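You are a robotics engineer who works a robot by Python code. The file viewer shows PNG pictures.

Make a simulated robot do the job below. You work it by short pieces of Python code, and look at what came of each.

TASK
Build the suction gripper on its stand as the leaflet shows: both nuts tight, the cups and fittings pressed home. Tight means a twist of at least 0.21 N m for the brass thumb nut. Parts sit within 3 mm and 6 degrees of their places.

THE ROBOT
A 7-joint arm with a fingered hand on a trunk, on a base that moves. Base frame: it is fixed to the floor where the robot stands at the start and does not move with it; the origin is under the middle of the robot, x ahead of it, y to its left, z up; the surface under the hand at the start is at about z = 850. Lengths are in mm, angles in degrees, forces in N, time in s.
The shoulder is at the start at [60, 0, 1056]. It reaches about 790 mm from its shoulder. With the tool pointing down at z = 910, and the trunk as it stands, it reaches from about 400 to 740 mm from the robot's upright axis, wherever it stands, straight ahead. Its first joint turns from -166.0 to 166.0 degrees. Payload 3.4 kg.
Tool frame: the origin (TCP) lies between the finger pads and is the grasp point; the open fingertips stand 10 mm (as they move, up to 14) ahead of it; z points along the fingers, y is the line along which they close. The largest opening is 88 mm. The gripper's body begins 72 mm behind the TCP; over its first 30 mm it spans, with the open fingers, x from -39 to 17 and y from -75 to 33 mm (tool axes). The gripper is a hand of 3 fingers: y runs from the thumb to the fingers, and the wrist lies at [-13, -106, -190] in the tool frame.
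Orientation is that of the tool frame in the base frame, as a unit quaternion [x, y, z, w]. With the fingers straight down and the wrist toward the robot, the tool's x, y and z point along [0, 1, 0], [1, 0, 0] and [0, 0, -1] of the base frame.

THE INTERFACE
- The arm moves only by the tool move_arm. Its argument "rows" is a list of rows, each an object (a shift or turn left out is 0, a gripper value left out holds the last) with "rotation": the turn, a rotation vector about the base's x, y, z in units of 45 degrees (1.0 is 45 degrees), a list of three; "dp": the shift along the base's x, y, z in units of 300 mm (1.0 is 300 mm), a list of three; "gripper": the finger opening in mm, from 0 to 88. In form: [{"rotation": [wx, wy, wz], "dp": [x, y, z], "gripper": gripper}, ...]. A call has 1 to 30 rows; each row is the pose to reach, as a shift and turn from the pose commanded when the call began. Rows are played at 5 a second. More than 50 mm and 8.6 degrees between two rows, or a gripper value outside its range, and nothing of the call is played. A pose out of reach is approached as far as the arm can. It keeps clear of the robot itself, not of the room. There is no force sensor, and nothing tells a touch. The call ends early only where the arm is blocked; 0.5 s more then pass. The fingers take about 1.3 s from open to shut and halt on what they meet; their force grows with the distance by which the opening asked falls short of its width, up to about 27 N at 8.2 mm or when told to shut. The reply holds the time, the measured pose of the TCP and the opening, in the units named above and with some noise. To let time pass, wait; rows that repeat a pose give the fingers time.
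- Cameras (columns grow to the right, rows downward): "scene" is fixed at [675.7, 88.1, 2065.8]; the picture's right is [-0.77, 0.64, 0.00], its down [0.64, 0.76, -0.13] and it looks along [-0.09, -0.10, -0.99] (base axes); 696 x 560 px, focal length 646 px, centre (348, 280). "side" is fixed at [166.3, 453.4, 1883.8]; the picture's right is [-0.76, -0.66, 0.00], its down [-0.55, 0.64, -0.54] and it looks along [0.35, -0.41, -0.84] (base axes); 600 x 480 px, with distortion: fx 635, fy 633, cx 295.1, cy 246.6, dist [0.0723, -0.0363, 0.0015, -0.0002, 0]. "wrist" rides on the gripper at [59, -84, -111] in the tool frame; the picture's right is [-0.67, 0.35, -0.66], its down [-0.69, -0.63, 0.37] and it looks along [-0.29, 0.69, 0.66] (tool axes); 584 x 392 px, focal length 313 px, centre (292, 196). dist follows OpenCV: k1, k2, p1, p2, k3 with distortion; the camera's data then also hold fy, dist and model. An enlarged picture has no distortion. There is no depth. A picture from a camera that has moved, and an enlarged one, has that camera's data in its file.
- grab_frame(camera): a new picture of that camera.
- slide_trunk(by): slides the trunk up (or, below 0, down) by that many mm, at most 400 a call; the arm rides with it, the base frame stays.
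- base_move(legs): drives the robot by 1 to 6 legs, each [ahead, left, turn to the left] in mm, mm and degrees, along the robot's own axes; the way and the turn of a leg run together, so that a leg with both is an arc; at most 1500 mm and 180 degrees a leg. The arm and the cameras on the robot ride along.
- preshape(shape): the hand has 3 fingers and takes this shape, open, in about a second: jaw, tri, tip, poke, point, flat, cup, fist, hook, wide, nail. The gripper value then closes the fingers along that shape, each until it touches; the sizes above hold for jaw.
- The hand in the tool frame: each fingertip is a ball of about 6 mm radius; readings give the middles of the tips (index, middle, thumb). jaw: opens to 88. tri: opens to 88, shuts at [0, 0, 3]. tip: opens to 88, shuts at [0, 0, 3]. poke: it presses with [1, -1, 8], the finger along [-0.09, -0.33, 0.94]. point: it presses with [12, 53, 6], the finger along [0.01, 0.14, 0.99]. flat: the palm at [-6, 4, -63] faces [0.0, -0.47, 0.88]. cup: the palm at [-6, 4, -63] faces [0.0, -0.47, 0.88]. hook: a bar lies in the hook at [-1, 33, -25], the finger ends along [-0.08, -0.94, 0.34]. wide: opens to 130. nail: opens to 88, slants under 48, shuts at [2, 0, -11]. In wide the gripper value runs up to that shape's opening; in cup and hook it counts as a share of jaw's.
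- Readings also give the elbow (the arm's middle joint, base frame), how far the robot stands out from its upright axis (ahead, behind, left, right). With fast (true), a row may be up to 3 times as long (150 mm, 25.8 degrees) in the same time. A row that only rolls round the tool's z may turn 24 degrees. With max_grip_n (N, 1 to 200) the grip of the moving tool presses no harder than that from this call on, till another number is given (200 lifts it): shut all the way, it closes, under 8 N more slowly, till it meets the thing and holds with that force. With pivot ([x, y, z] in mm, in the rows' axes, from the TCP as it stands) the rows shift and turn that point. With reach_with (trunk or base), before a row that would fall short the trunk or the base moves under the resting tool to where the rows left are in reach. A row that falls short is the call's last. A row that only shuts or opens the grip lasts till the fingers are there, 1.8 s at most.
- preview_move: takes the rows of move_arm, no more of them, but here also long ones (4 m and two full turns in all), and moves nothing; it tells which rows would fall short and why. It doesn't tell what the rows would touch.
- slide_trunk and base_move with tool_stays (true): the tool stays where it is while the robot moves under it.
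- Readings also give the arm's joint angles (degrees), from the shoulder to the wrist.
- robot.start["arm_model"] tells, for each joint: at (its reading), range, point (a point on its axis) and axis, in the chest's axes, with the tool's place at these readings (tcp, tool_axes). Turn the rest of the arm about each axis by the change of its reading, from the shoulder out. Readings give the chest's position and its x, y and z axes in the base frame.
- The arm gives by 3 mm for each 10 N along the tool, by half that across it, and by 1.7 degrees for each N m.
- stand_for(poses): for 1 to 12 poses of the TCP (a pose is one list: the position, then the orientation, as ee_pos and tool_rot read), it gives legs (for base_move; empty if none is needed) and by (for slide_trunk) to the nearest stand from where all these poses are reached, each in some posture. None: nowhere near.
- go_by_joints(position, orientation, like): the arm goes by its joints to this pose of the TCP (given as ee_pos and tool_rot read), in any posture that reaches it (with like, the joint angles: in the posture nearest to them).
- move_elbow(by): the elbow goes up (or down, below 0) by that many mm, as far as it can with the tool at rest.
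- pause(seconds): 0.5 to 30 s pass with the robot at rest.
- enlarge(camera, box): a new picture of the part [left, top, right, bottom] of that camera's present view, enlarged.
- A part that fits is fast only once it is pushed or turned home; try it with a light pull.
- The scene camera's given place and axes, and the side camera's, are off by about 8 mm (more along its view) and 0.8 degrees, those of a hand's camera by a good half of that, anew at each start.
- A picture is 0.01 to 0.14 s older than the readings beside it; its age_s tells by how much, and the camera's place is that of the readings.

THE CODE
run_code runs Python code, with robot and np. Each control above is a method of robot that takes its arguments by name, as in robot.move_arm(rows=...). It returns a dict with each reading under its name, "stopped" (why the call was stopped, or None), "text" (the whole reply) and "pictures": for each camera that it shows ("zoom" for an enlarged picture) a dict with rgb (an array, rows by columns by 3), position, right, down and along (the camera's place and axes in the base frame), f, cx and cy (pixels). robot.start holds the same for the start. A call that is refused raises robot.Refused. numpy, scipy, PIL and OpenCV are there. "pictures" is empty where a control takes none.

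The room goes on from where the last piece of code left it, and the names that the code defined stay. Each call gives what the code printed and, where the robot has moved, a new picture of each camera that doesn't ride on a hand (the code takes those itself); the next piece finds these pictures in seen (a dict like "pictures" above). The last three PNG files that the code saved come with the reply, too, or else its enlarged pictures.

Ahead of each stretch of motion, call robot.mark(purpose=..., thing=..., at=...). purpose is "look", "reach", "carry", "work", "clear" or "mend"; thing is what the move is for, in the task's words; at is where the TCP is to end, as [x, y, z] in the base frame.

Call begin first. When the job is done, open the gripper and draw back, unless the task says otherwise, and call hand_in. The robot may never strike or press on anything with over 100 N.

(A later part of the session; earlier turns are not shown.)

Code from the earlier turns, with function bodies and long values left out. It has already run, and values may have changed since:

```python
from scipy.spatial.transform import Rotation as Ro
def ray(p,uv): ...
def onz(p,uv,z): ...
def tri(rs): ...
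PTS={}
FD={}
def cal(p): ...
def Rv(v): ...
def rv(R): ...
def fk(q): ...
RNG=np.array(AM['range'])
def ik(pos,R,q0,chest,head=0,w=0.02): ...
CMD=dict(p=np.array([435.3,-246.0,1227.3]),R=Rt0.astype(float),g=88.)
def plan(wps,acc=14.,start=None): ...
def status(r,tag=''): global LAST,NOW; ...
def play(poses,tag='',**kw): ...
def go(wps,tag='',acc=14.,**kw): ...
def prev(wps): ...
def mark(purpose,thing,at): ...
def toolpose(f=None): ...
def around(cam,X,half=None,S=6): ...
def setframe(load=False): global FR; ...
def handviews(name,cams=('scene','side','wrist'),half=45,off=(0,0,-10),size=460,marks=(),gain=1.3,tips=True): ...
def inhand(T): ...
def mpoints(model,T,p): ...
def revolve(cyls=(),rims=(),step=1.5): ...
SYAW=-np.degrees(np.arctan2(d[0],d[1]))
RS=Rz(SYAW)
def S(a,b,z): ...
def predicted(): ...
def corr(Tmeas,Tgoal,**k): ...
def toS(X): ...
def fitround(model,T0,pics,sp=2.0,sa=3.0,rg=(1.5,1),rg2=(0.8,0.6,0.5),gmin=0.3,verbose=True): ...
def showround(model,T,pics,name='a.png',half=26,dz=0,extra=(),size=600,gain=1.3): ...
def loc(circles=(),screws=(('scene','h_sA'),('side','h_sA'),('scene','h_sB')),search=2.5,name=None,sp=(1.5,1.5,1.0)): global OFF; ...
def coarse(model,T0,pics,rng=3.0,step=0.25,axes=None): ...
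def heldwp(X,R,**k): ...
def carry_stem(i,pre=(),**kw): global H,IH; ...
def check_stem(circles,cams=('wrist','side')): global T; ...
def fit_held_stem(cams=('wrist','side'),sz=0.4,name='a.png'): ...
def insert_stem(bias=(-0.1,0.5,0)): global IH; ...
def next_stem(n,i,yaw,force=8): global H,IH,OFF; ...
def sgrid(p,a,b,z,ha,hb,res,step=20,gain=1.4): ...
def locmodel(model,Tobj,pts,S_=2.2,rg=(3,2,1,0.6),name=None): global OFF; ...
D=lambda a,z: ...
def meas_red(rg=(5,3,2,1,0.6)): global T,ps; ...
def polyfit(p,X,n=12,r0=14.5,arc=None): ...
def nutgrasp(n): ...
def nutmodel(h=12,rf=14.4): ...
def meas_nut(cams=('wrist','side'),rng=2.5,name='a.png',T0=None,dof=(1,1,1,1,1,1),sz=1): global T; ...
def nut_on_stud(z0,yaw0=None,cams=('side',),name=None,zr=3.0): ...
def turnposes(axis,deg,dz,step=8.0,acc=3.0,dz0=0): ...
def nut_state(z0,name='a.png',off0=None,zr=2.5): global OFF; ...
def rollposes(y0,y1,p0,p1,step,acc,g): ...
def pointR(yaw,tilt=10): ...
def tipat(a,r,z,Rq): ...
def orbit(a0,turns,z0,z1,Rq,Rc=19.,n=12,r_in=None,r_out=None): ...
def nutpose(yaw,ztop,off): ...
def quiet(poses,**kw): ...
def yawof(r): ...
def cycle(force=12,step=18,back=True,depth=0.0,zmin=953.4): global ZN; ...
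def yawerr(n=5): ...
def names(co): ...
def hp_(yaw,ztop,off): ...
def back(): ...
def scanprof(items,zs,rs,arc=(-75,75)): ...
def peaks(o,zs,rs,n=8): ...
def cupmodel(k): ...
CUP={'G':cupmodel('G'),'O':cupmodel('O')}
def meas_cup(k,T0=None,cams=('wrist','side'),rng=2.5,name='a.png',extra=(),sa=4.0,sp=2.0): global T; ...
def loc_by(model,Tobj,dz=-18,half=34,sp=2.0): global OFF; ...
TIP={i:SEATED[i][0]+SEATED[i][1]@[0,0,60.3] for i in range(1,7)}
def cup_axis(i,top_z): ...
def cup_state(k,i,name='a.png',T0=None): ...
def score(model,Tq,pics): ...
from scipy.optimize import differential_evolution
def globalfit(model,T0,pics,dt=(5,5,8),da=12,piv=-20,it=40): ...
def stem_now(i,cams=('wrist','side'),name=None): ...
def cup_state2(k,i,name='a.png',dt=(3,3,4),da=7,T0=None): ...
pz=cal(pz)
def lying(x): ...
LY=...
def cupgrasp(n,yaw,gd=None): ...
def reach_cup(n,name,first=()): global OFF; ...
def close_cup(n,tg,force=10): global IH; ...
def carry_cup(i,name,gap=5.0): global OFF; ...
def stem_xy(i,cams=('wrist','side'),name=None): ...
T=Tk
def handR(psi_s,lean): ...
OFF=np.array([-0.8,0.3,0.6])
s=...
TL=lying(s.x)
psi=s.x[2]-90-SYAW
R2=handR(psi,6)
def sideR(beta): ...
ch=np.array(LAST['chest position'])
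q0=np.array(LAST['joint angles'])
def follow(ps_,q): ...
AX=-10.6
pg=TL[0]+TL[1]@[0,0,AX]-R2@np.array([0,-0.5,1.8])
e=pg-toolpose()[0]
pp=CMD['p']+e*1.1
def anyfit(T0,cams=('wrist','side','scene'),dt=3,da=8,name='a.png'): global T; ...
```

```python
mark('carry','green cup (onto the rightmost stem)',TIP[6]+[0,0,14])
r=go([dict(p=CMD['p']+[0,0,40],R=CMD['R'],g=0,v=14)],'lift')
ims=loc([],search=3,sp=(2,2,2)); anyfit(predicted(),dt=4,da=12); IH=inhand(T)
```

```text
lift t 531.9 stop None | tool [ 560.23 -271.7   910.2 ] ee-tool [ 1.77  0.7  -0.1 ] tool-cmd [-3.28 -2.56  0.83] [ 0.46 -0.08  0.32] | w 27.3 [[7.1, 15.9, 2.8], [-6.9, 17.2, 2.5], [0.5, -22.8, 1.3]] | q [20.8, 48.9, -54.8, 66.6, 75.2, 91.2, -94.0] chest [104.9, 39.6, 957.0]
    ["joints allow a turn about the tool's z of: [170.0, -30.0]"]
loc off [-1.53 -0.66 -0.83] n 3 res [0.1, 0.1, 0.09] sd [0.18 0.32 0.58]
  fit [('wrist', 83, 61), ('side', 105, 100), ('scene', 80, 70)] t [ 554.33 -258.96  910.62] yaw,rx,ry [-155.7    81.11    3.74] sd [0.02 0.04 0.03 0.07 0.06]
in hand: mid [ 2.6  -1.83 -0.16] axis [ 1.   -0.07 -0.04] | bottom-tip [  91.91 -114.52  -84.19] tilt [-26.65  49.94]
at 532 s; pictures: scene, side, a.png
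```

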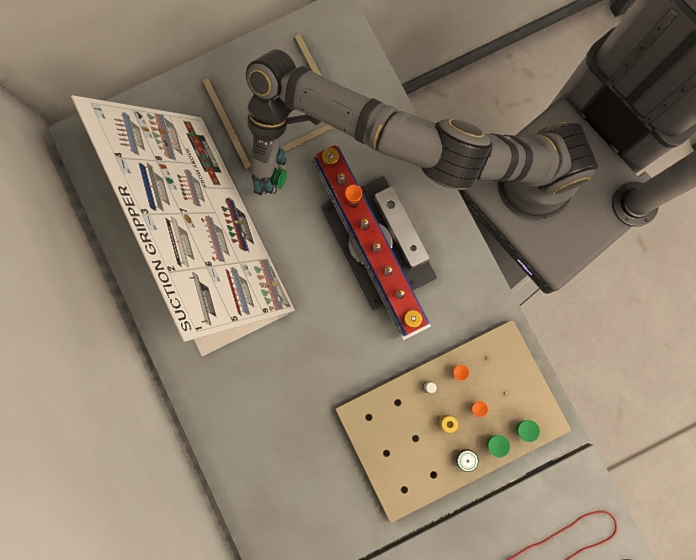

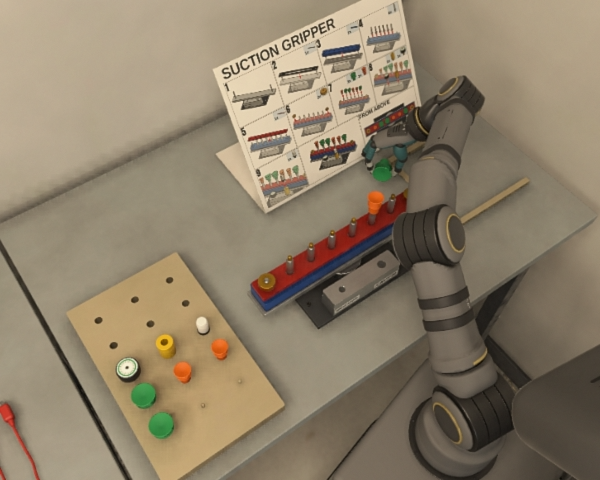

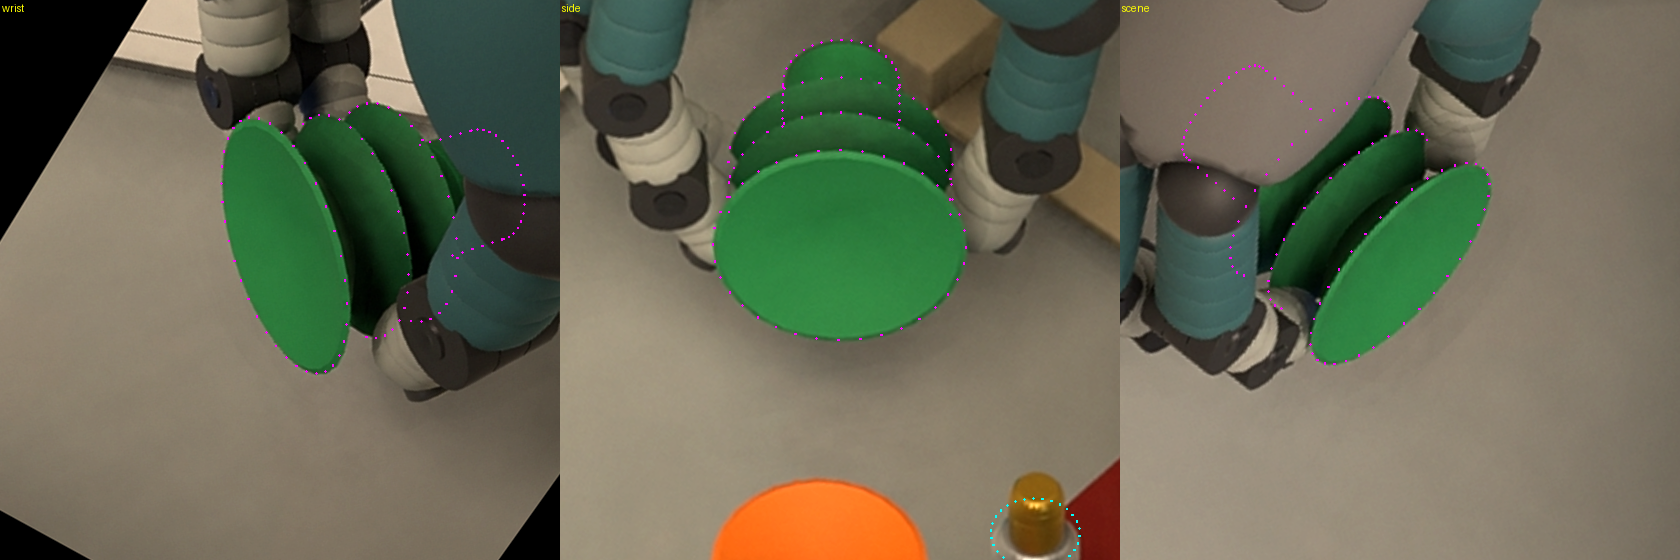

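```python
def levelled(R_):
    a=R_@IH[1][:,2]; c=np.cross(a,[0,0,1.]); return Ro.from_rotvec(c/max(np.linalg.norm(c),1e-9)*np.arcsin(min(np.linalg.norm(c),1))).as_matrix()@R_
Rh=levelled(sideR(20)); OFF=np.array([-1.,0.,0.3])
wf=heldwp(TIP[6]+[0,0,37.2+8],Rh,g=0,v=10)
Rmid=Rv(0.25*rv(Rh@CMD['R'].T))@CMD['R']
wps=[dict(p=CMD['p']+[0,0,75],R=Rmid,g=0,v=30,r=35),dict(p=wf['p']+[0,0,20]-22*Rh[:,2],R=Rh,g=0,v=36,r=14),wf]
prev(wps); ps_=plan(wps); o=follow(ps_,np.array(LAST['joint angles']))
for q_,(q,e) in list(zip(ps_,o))[::3]:
    Pj=fk(q)[2]+ch; print(np.round(toS(q_['p'])),np.round(q),'elbow',np.round(Pj[3]),'wrist',np.round(Pj[5]))
```

```text
22 rows; every row is in reach
[ 104. -181.  914.] [ 20.  48. -55.  67.  75.  91. -93.] elbow [ 351.  -59. 1115.] wrist [ 478. -344. 1100.]
[ 104. -181.  956.] [ 28.  49. -52.  58.  80.  99. -77.] elbow [ 340.  -84. 1111.] wrist [ 466. -370. 1123.]
[  94. -177.  990.] [ 32.  47. -49.  59.  86. 104. -64.] elbow [ 327.  -93. 1117.] wrist [ 439. -385. 1127.]
[  67. -165. 1004.] [ 31.  41. -48.  74.  89. 105. -57.] elbow [ 313.  -79. 1140.] wrist [ 393. -379. 1104.]
[  40. -153. 1018.] [ 29.  33. -49.  90.  91. 105. -49.] elbow [ 295.  -62. 1162.] wrist [ 347. -359. 1079.]
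[  14. -140. 1032.] [ 27.  24. -50. 106.  93. 102. -41.] elbow [ 268.  -42. 1185.] wrist [ 303. -324. 1057.]
[  -2. -129. 1038.] [ 24.  17. -51. 117.  94.  99. -36.] elbow [ 244.  -25. 1199.] wrist [ 279. -293. 1041.]
[   4. -112. 1021.] [ 22.  17. -50. 121.  96.  96. -40.] elbow [ 246.  -22. 1200.] wrist [ 288. -277. 1024.]
at 532 s; pictures: scene, side
```

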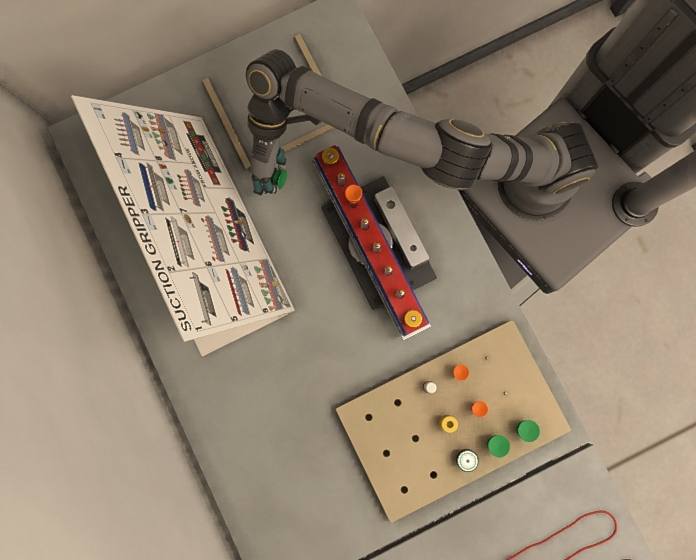

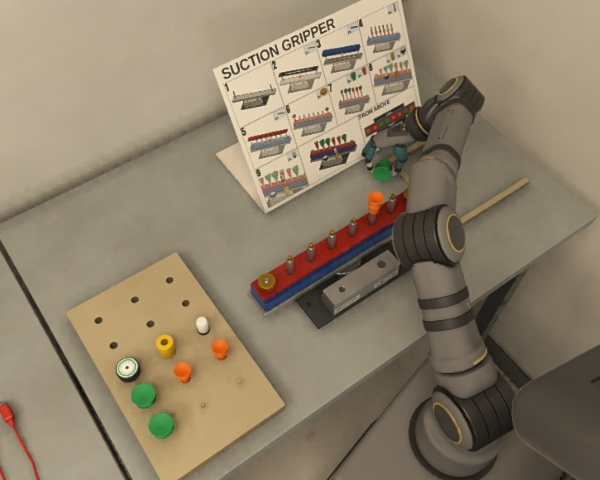

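```python
r=play(ps_,'carry'); print(r['elbow'])
ims=loc([],screws=(('scene','h_sA'),('side','h_sA'),('scene','h_sB'),('side','h_sB')),search=3,sp=(2,2,2),name='b.png')
handviews('c.png',half=70,off=(-10,0,-10),size=620,marks=[('circ',TIP[6],3.0,(0,255,255)),('circ',TIP[6]+[0,0,-10],6.0,(0,255,255))])
```

```text
carry t 536.8 stop None | tool [ 480.05 -178.43 1021.  ] ee-tool [ 0.55 -1.67 -0.8 ] tool-cmd [-2.06 -0.68  0.36] [-0.22 -0.4   0.08] | w 26.2 [[7.1, 15.0, 3.3], [-6.9, 17.2, 2.5], [0.5, -22.8, 1.3]] | q [27.4, 16.3, -45.1, 120.1, 95.1, 95.4, -40.2] chest [104.5, 39.7, 957.0]
    ["joints allow a turn about the tool's z of: [100.0, -160.0]"]
[241.8, -28.4, 1199.7]
loc off [1.86 1.3  0.64] n 3 res [0.53, 0.33, 6.65] sd [0.24 0.43 0.66]
at 537 s; pictures: scene, side, b.png, c.png
```

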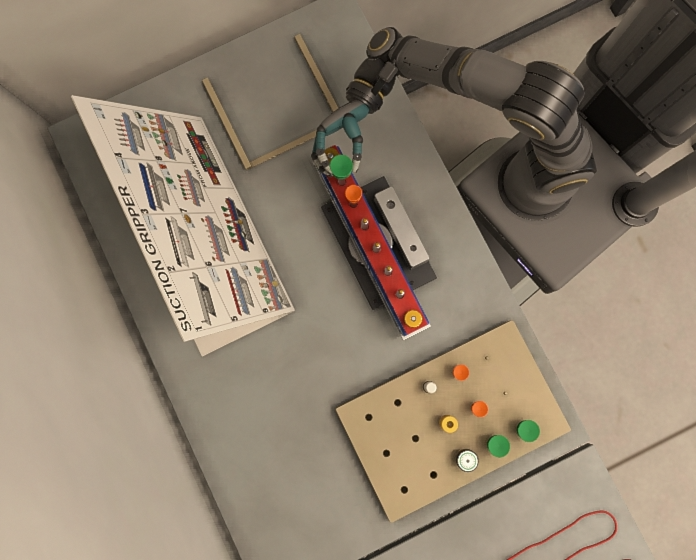

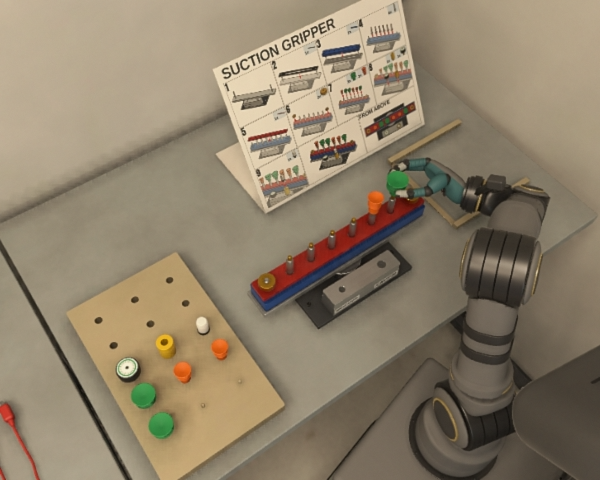

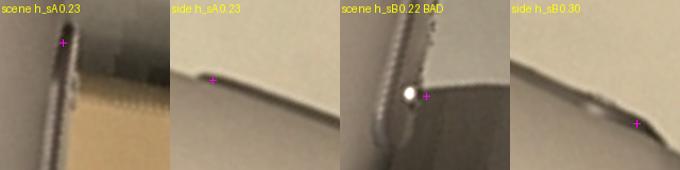

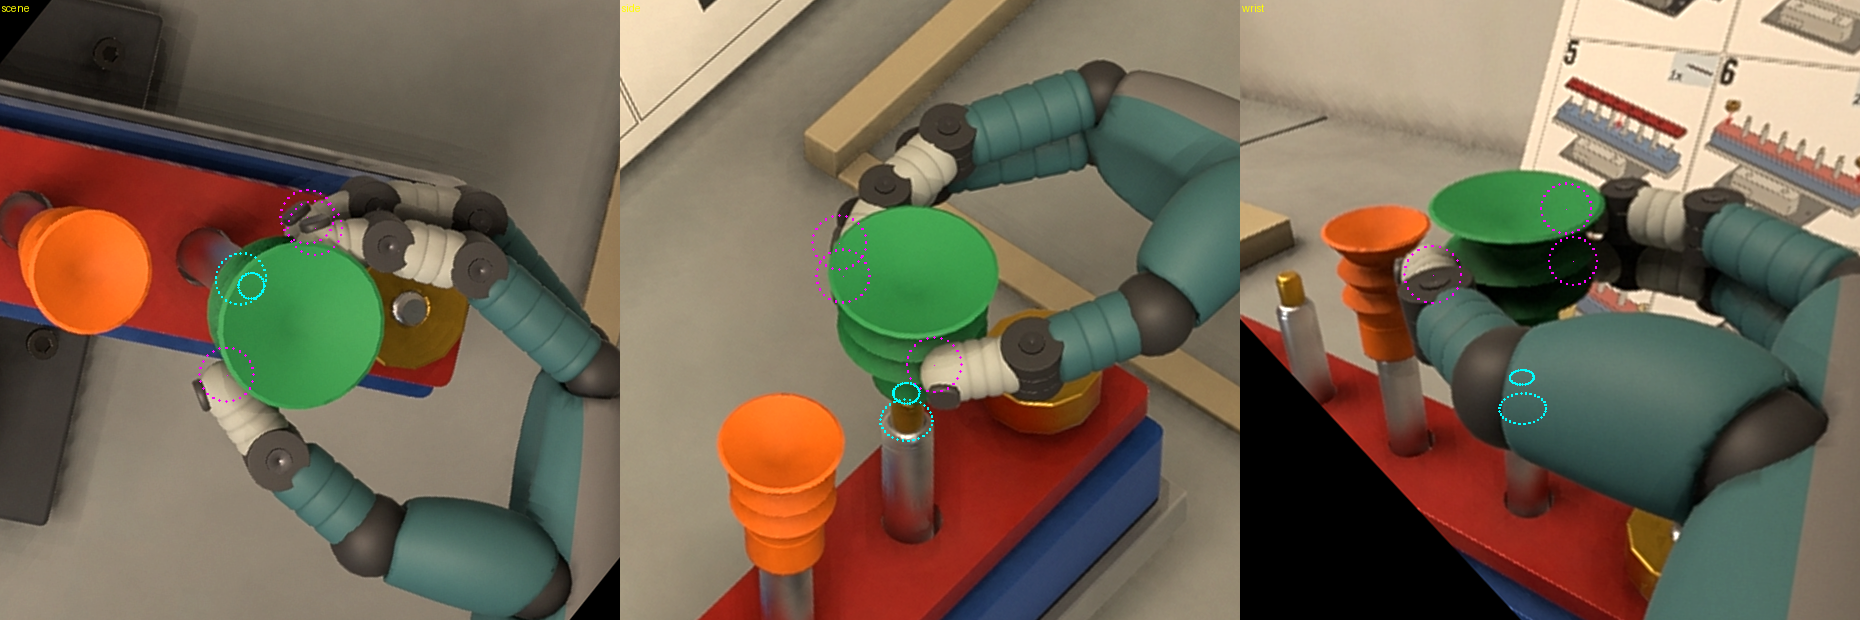

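```python
OFF=np.array([-1.,0.,0.3]); setframe(); FD[FR][:3]=OFF
CG2=revolve(cyls=[(-36.5,-33,8.87)],rims=[(0.15,18.9,'all'),(-18.8,16.9,(-70,70)),(-37.2,8.87,(-60,60))])
def cup_fixed(T0,i,dt=(4,4,4),da=8,model=None,name='a.png'):
    global T
    model=model or CG2; pics=[around(c,T0[0]+[0,0,-18]) for c in ('scene','side')]
    T1=globalfit(model,T0,pics,dt=dt,da=da,piv=-10,it=50); T=fitround(model,T1,pics,sp=1,sa=2,rg=(0.8,),rg2=(0.7,0.5))
    showround(model,T,pics,name,half=36,dz=-22,size=640,extra=[('circ',TIP[i]+[0,0,-10],6.0,(0,255,255))])
    b=T[0]+T[1]@[0,0,-37.2]-TIP[i]; print('bottom-tip',b,'tilt',np.degrees(T[1][:2,2])); return b
print(TIP[6]-PTS['c6']); tp=stem_xy(6,cams=('scene','side'),name='b.png')
T0=predicted(); T0=(T0[0],Rv(np.degrees(np.cross([0,0,1.],T0[1][:,2])))); b=cup_fixed(T0,6)
```

```text
[ 1.72  0.53 60.33]
 stem 6 foot [1.62 0.24] tip [ 1.66  0.23 60.35]
  fit [('scene', 59, 57), ('side', 61, 56)] t [ 478.16 -177.15 1033.27] yaw,rx,ry [-0.01 -0.55 -1.25] sd [0.02 0.04 0.06 0.09 0.11]
bottom-tip [-0.76 -0.64  7.01] tilt [-1.25  0.55]
at 537 s; pictures: b.png, a.png
```

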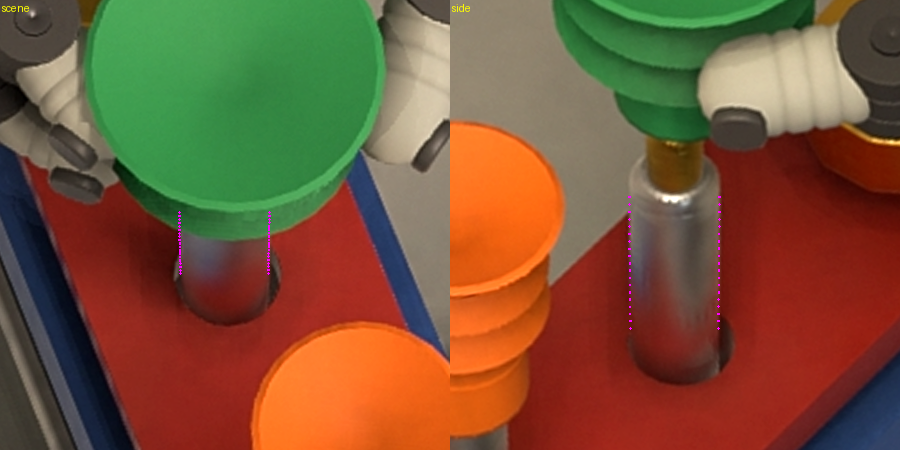

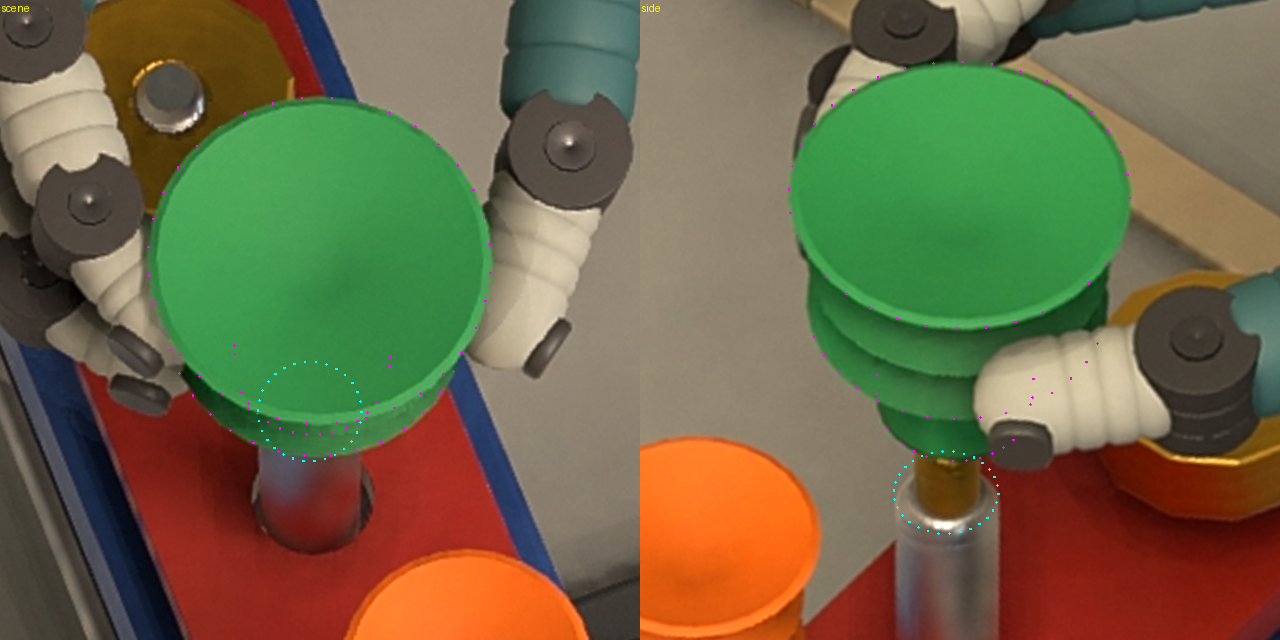

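```python
TIP[6]=tp; i=6; k='G'; IH=inhand(T)
w1=corr(T,cup_axis(i,TIP[i][2]+37.2+2.5),g=0,v=3,r=1); w2=corr(T,cup_axis(i,TIP[i][2]+37.2-5.0),g=0,v=2.5)
r=go([w1,w2],'on stem'); setframe(); FD[FR][:3]=OFF
b=cup_fixed(predicted(),6,dt=(3,3,5),da=6)
```

```text
on stem t 538.5 stop None | tool [ 481.69 -176.67 1008.74] ee-tool [ 0.71 -2.13  0.56] tool-cmd [-1.65  0.97  0.16] [ 0.24 -0.71  0.09] | w 19.4 [[7.5, 11.8, 3.2], [-6.8, 12.8, 2.9], [1.4, -13.9, 0.7]] | q [27.5, 17.7, -44.7, 120.6, 95.3, 95.4, -40.5] chest [104.5, 39.8, 957.0]
    ["joints allow a turn about the tool's z of: [100.0, -160.0]"]
  fit [('scene', 42, 32), ('side', 47, 33)] t [ 478.77 -178.79 1021.99] yaw,rx,ry [-0.03  0.61  3.34] sd [0.05 0.09 0.13 0.14 0.13]
bottom-tip [-3.06 -1.22 -4.24] tilt [ 3.34 -0.61]
at 539 s; pictures: scene, side, a.png
```

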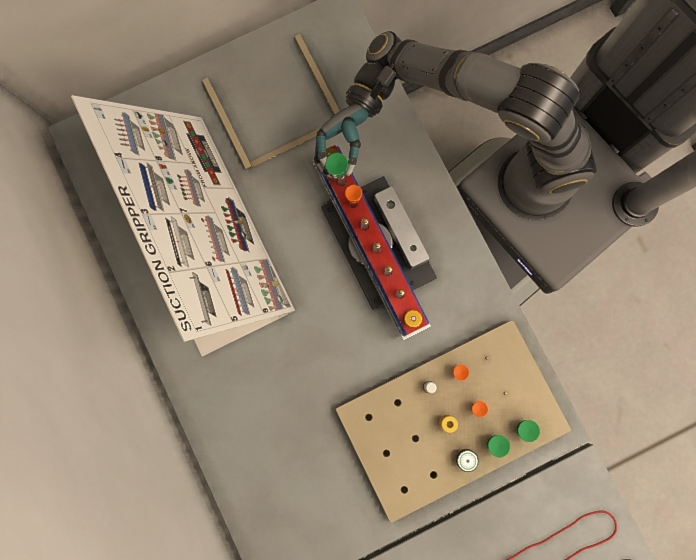

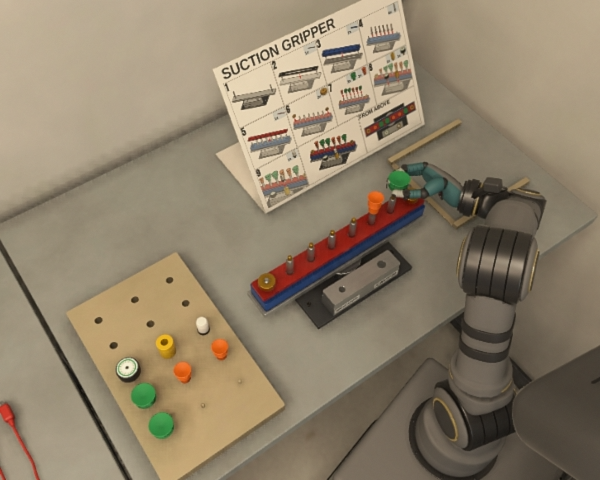

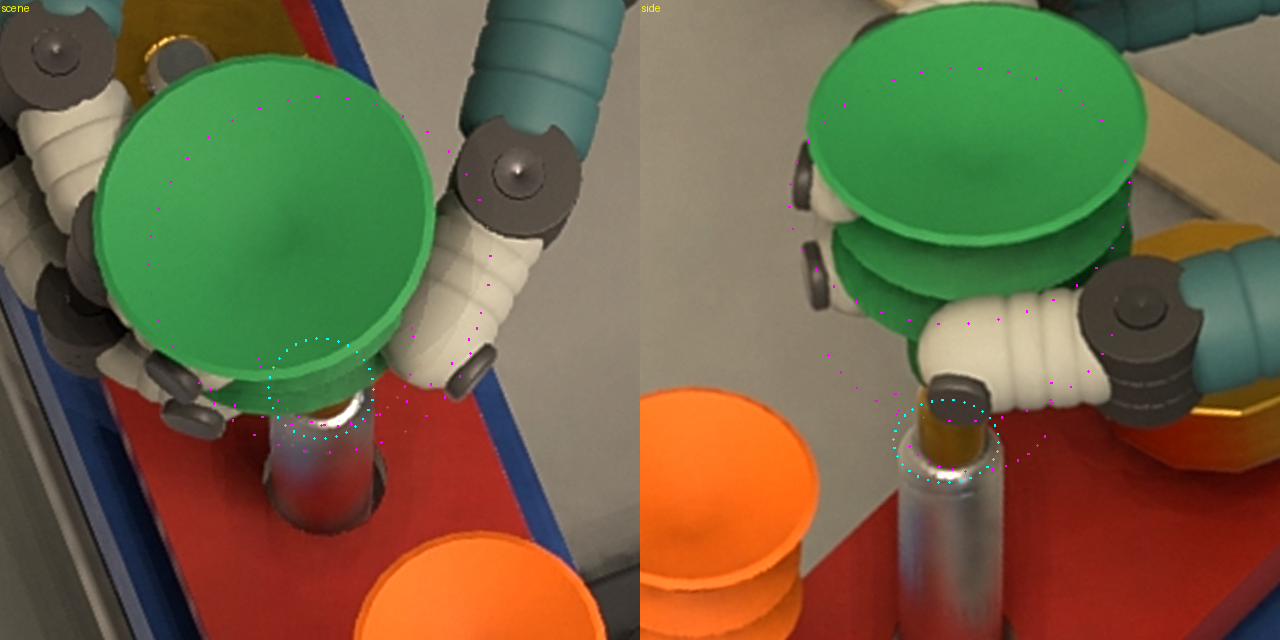

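```python
T0=predicted(); T0=(T0[0]+[2,-7,4],T0[1])
b=cup_fixed(T0,6,dt=(8,8,8),da=15,model=CUP['G'])
ih=inhand(T); print('in hand: mid',ih[0]+ih[1]@[0,0,AX],'axis',ih[1][:,2])
handviews('c.png',half=55,off=(-10,0,-10),size=620,marks=[('circ',TIP[6],3.0,(0,255,255))])
```

```text
fit [('scene', 70, 48), ('side', 63, 49)] t [ 472.2  -194.39 1030.83] yaw,rx,ry [ 1.11 15.69 -8.31] sd [0.05 0.07 0.09 0.13 0.12]
bottom-tip [-2.28 -7.16  6.31] tilt [ -7.99 -15.49]
in hand: mid [ 11.23  -0.54 -16.8 ] axis [ 0.94 -0.05 -0.34]
at 539 s; pictures: a.png, c.png
```

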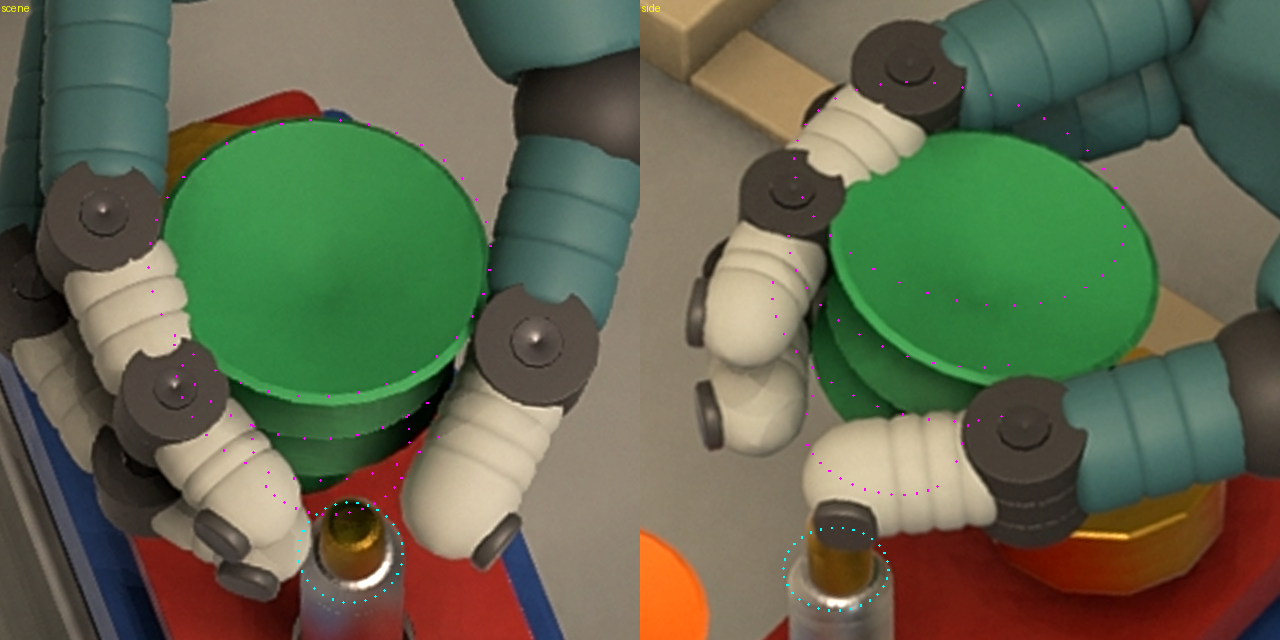

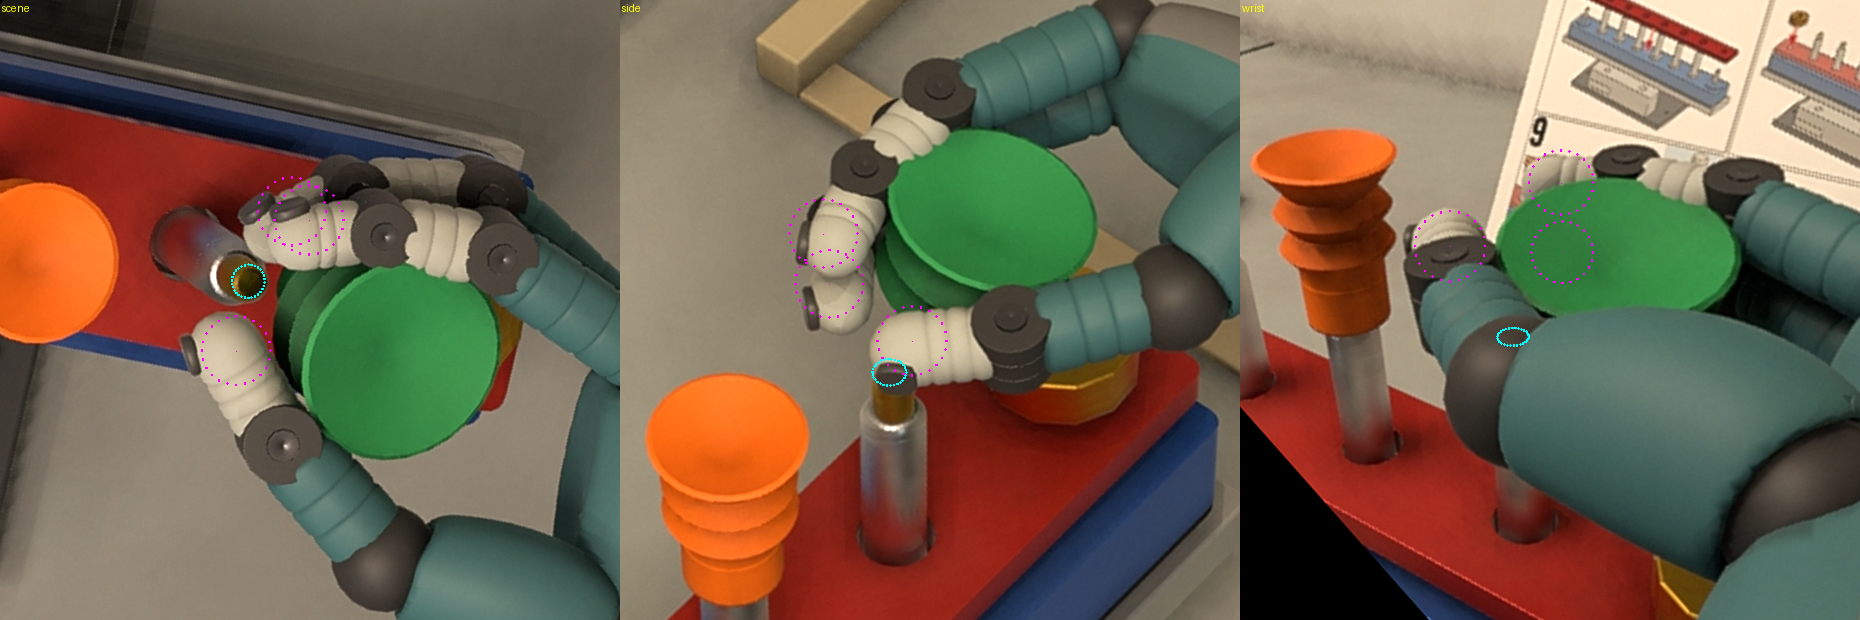

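```python
OFF=np.array([-1.,0.,0.3])
def loc_cup5():
    loc_by(CUP['O'],T5)
pc=[around(c,TIP[5]+[0,0,8]) for c in ('scene','side')]
T5=fitround(CUP['O'],coarse(CUP['O'],(TIP[5]+[0,0,26.4],np.eye(3)),pc,rng=2),pc,sp=1,sa=2,rg=(0.8,),rg2=(0.7,0.5)); print('c5',T5[0]-TIP[5])
setframe(); FD[FR][:3]=OFF; loc_cup5()
vs=handviews('c.png',half=55,off=(-10,0,-10),size=620,tips=False)
# rim centres read off the pictures
A=[ray(vs['scene'],np.array([400.,360.])),ray(vs['side'],np.array([372.,212.]))]
```

```text
fit [('scene', 76, 67), ('side', 89, 87)] t [ 489.12 -133.35 1015.78] yaw,rx,ry [-0.   -0.19 -0.1 ] sd [0.02 0.04 0.06 0.08 0.07]
c5 [-1.05  1.03 26.7 ]
  fit [('wrist', 90, 88)] t [ 490.11 -134.04 1015.77] yaw,rx,ry [-0.   -0.19 -0.1 ] sd [0.18 0.13 0.1 ]
off [-1.99  0.68  0.31]
at 539 s; pictures: c.png
```

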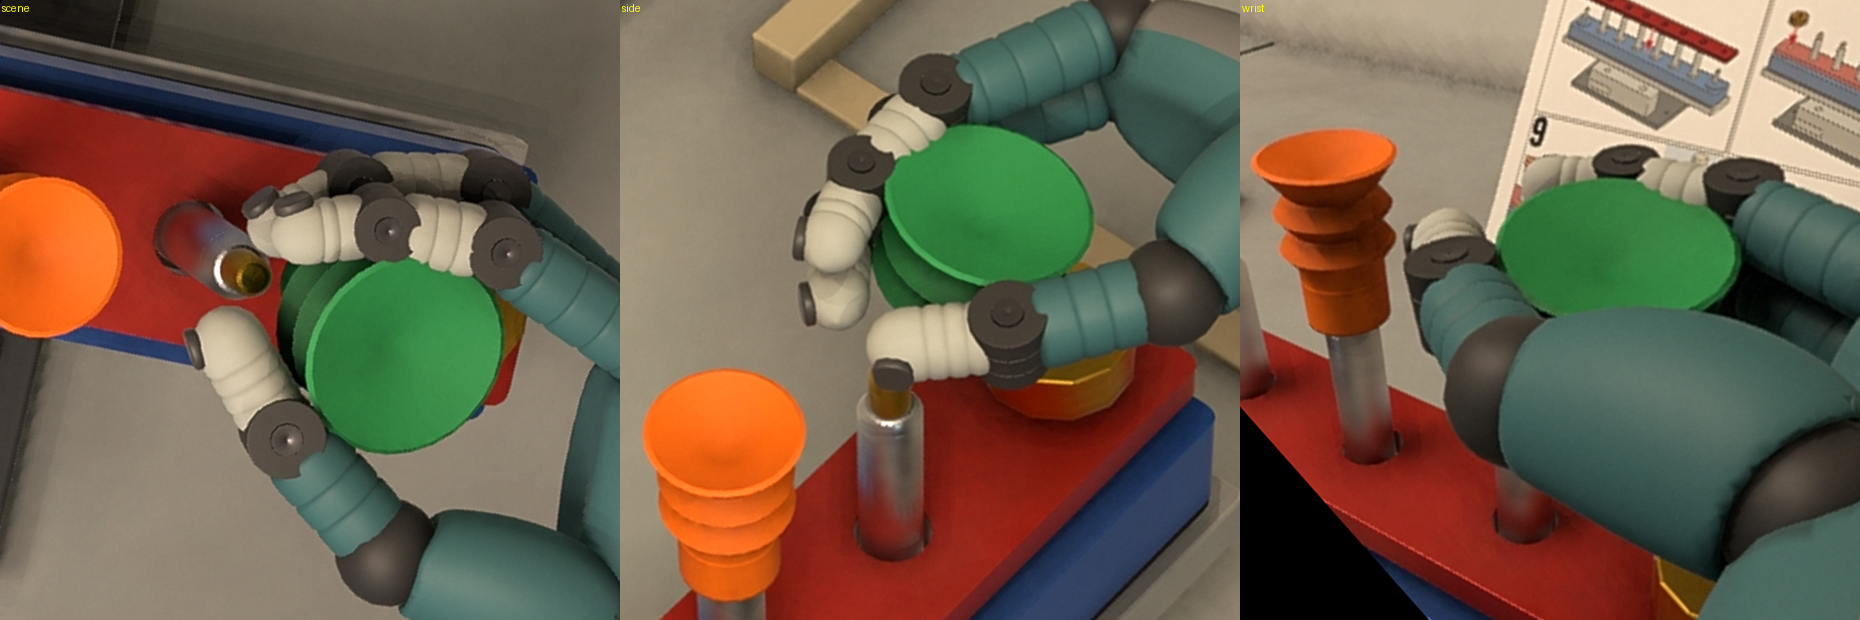

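```python
Xr,res=tri([ray(vs['scene'],np.array([404.,354.])),ray(vs['side'],np.array([368.,205.])),ray(vs['wrist'],np.array([378.,252.]))]); print(Xr,res)
RG=revolve(rims=[(0.15,18.9,'all'),(0.15,18.9,(-175,175))])
pics=[around(c,Xr+[0,0,-12],half=36) for c in ('wrist','scene','side')]
T1=globalfit(RG,(Xr,np.eye(3)),pics,dt=(3,3,3),da=30,piv=0,it=60)
CG3=revolve(rims=[(0.15,18.9,'all'),(-10.7,16.93,(-70,70)),(-18.8,16.9,(-70,70))])
T=fitround(CG3,T1,pics,sp=1,sa=3,rg=(0.8,),rg2=(0.7,0.5)); showround(CUP['G'],T,pics,'a.png',half=40,dz=-15,size=600,extra=[('circ',TIP[6],3.0,(0,255,255))])
ih=inhand(T); print('bottom-tip',T[0]+T[1]@[0,0,-37.2]-TIP[6],'tilt',np.degrees(T[1][:2,2]),'in hand top',ih[0],'mid',ih[0]+ih[1]@[0,0,AX],'axis',ih[1][:,2])
```

```text
[ 469.63 -198.17 1016.35] [0.46512586754242274, 0.49679311545581545, 0.2914572073403195]
  fit [('wrist', 45, 36), ('scene', 60, 49), ('side', 60, 41)] t [ 469.39 -198.08 1016.22] yaw,rx,ry [  0.81   7.46 -11.25] sd [0.03 0.03 0.05 0.16 0.18]
bottom-tip [ -3.08 -16.07  -9.04] tilt [-11.08  -7.45] in hand top [  6.54   1.12 -24.48] mid [ -3.55   2.95 -21.81] axis [ 0.95 -0.17 -0.25]
at 539 s; pictures: a.png
```

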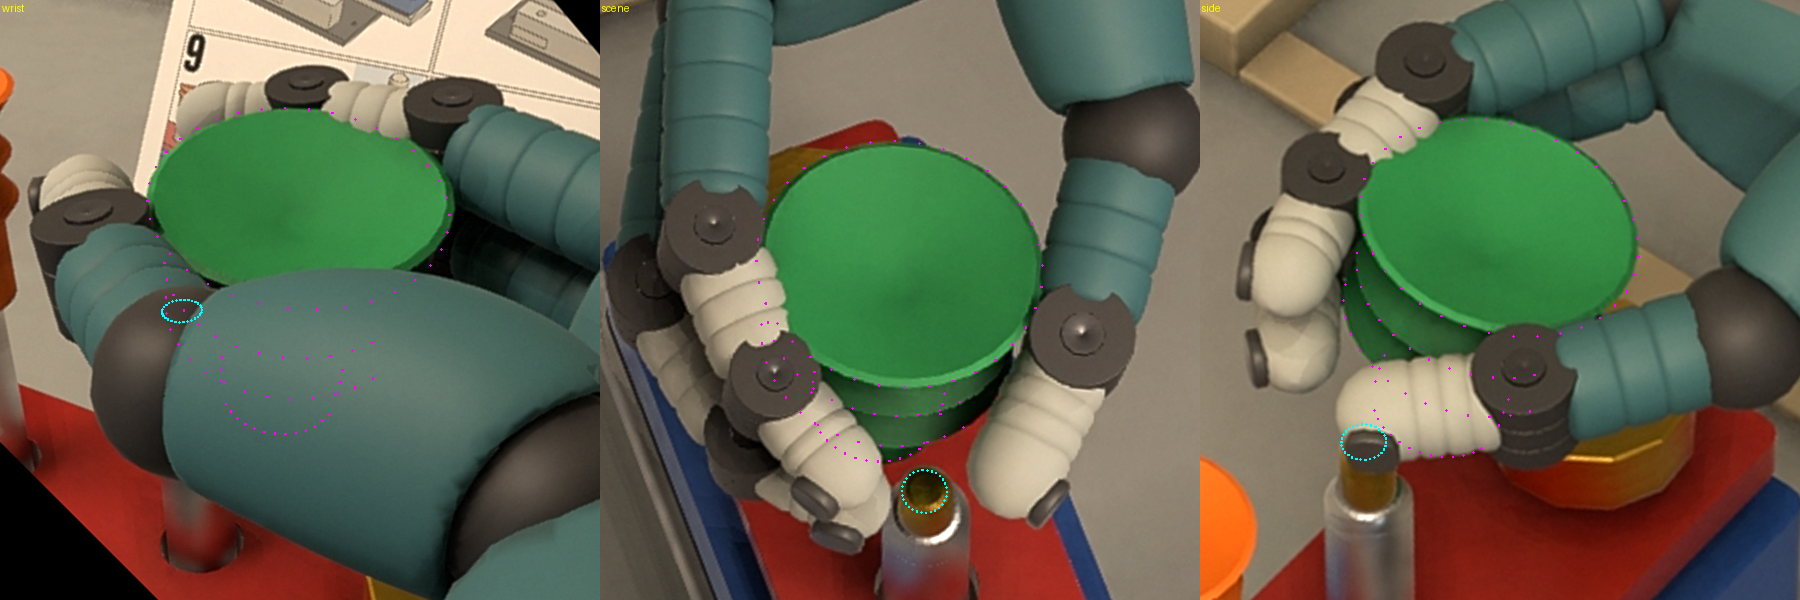

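```python
IH=inhand(T); LAST2=robot.grab_frame(camera='scene'); print({k_:LAST2[k_] for k_ in LAST2 if k_ in ('width','fingertips','t')})
pf=dict(LAST2['pictures']['scene']); pf['cam']='scene'; pf=cal(pf)
for nm,uv,zz in (('edge',(400,73),849.3),('edge',(455,185),849.3),('plate',(383,177),857),('plate',(437,277),857),('plate',(321,205),857),('frame',(343,122),860),('frame',(297,35),860)): print(nm,np.round(toS(onz(pf,np.array(uv,float),zz))))
SP=S(-88,-168,849.3)
for beta in (0,10,20,30):
    Rq_=levelled(sideR(beta)); wf=heldwp(SP+[0,0,37.2+6],Rq_,g=0,v=12)
    wps=[dict(p=CMD['p']-22*CMD['R'][:,2]+[0,0,12],R=CMD['R'],g=0,v=10,r=12),dict(p=wf['p']+[0,0,140],R=Rq_,g=0,v=22,r=40),wf]
    prev(wps); o=follow(plan(wps),np.array(LAST['joint angles'])); Pj=fk(o[-1][0])[2]+ch; print(beta,np.round(o[-1][0]),'TCP',np.round(toS(wf['p'])),'wrist',np.round(Pj[5]),np.round(toS(Pj[5])),'elbow',np.round(Pj[3]),np.round(Rq_[2],2))
```

```text
{}
edge [-208. -284.  849.]
edge [-200.  -35.  849.]
plate [ -82. -109.  857.]
plate [-86. 108. 857.]
plate [  48. -113.  857.]
frame [ -62. -240.  860.]
frame [ -60. -441.  860.]
22 rows; every row is in reach
0 [ 42.  42. -43. 109.  74. 111. -66.] TCP [ -89. -146.  880.] wrist [ 241. -344.  934.] [-191. -331.  934.] elbow [ 293. -109. 1133.] [ 0.95 -0.17 -0.25]
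20 rows; every row is in reach
10 [ 42.  38. -45. 116.  79. 106. -65.] TCP [ -85. -146.  880.] wrist [ 220. -318.  934.] [-218. -310.  934.] elbow [ 284.  -98. 1147.] [ 0.95 -0.17 -0.25]
19 rows; every row is in reach
20 [ 41.  33. -46. 124.  84. 100. -64.] TCP [ -81. -147.  880.] wrist [ 204. -288.  934.] [-240. -285.  934.] elbow [ 273.  -85. 1162.] [ 0.95 -0.17 -0.25]
20 rows; every row is in reach
30 [ 40.  28. -47. 132.  89.  93. -64.] TCP [ -77. -148.  880.] wrist [ 194. -256.  934.] [-258. -256.  934.] elbow [ 259.  -70. 1177.] [ 0.95 -0.17 -0.25]
at 539 s; pictures: scene, side
```

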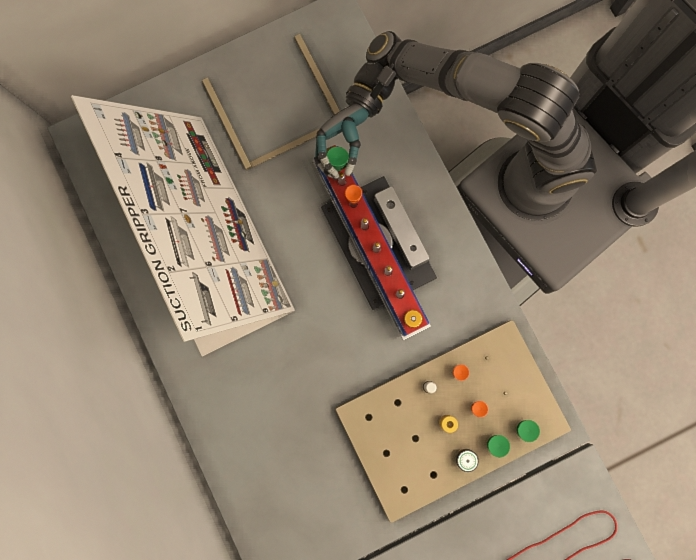

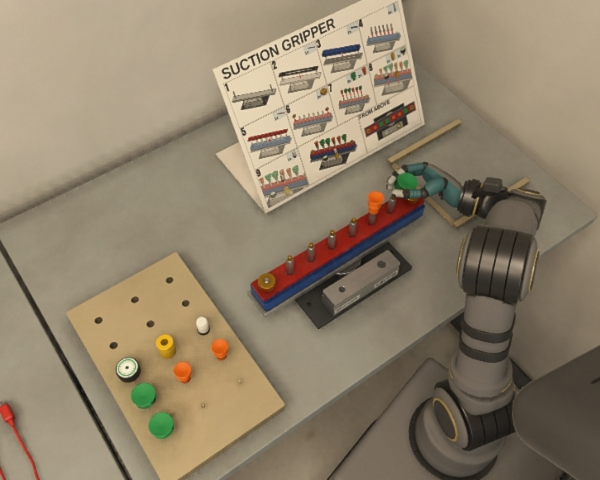

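```python
SP=S(-95,-168,849.3); Rq_=levelled(sideR(18)); OFF=np.array([-1.5,0.5,0.3]); wf=heldwp(SP+[0,0,37.2+7],Rq_,g=0,v=14)
wps=[dict(p=CMD['p']-16*CMD['R'][:,2]+[0,0,14],R=CMD['R'],g=0,v=9,r=10),dict(p=wf['p']+[0,0,130],R=Rq_,g=0,v=20,r=35),dict(p=wf['p']+[0,0,25],R=Rq_,g=0,v=22,r=5),wf]
prev(wps); mark('mend','green cup (stand it upright on the table)',wf['p']+[0,0,-7])
r=go(wps,'to table',acc=10)
setframe(); FD[FR][:3]=OFF
handviews('c.png',half=60,off=(-10,0,-20),size=620,marks=[('circ',SP,8.9,(0,255,255))])
```

```text
15 rows; every row is in reach
to table t 542.7 stop None | tool [ 381.37 -189.76  881.1 ] ee-tool [ 0.83 -1.24  0.2 ] tool-cmd [-2.47 -0.61  0.1 ] [-0.01 -0.59 -0.21] | w 3.8 [[7.0, 3.9, 2.3], [-7.3, 2.2, 2.6], [0.9, -6.8, 0.7]] | q [41.7, 34.2, -46.4, 123.0, 82.1, 102.2, -64.8] chest [105.3, 38.9, 955.5]
    ["joints allow a turn about the tool's z of: [130.0, -130.0]"]
at 543 s; pictures: scene, side, c.png
```

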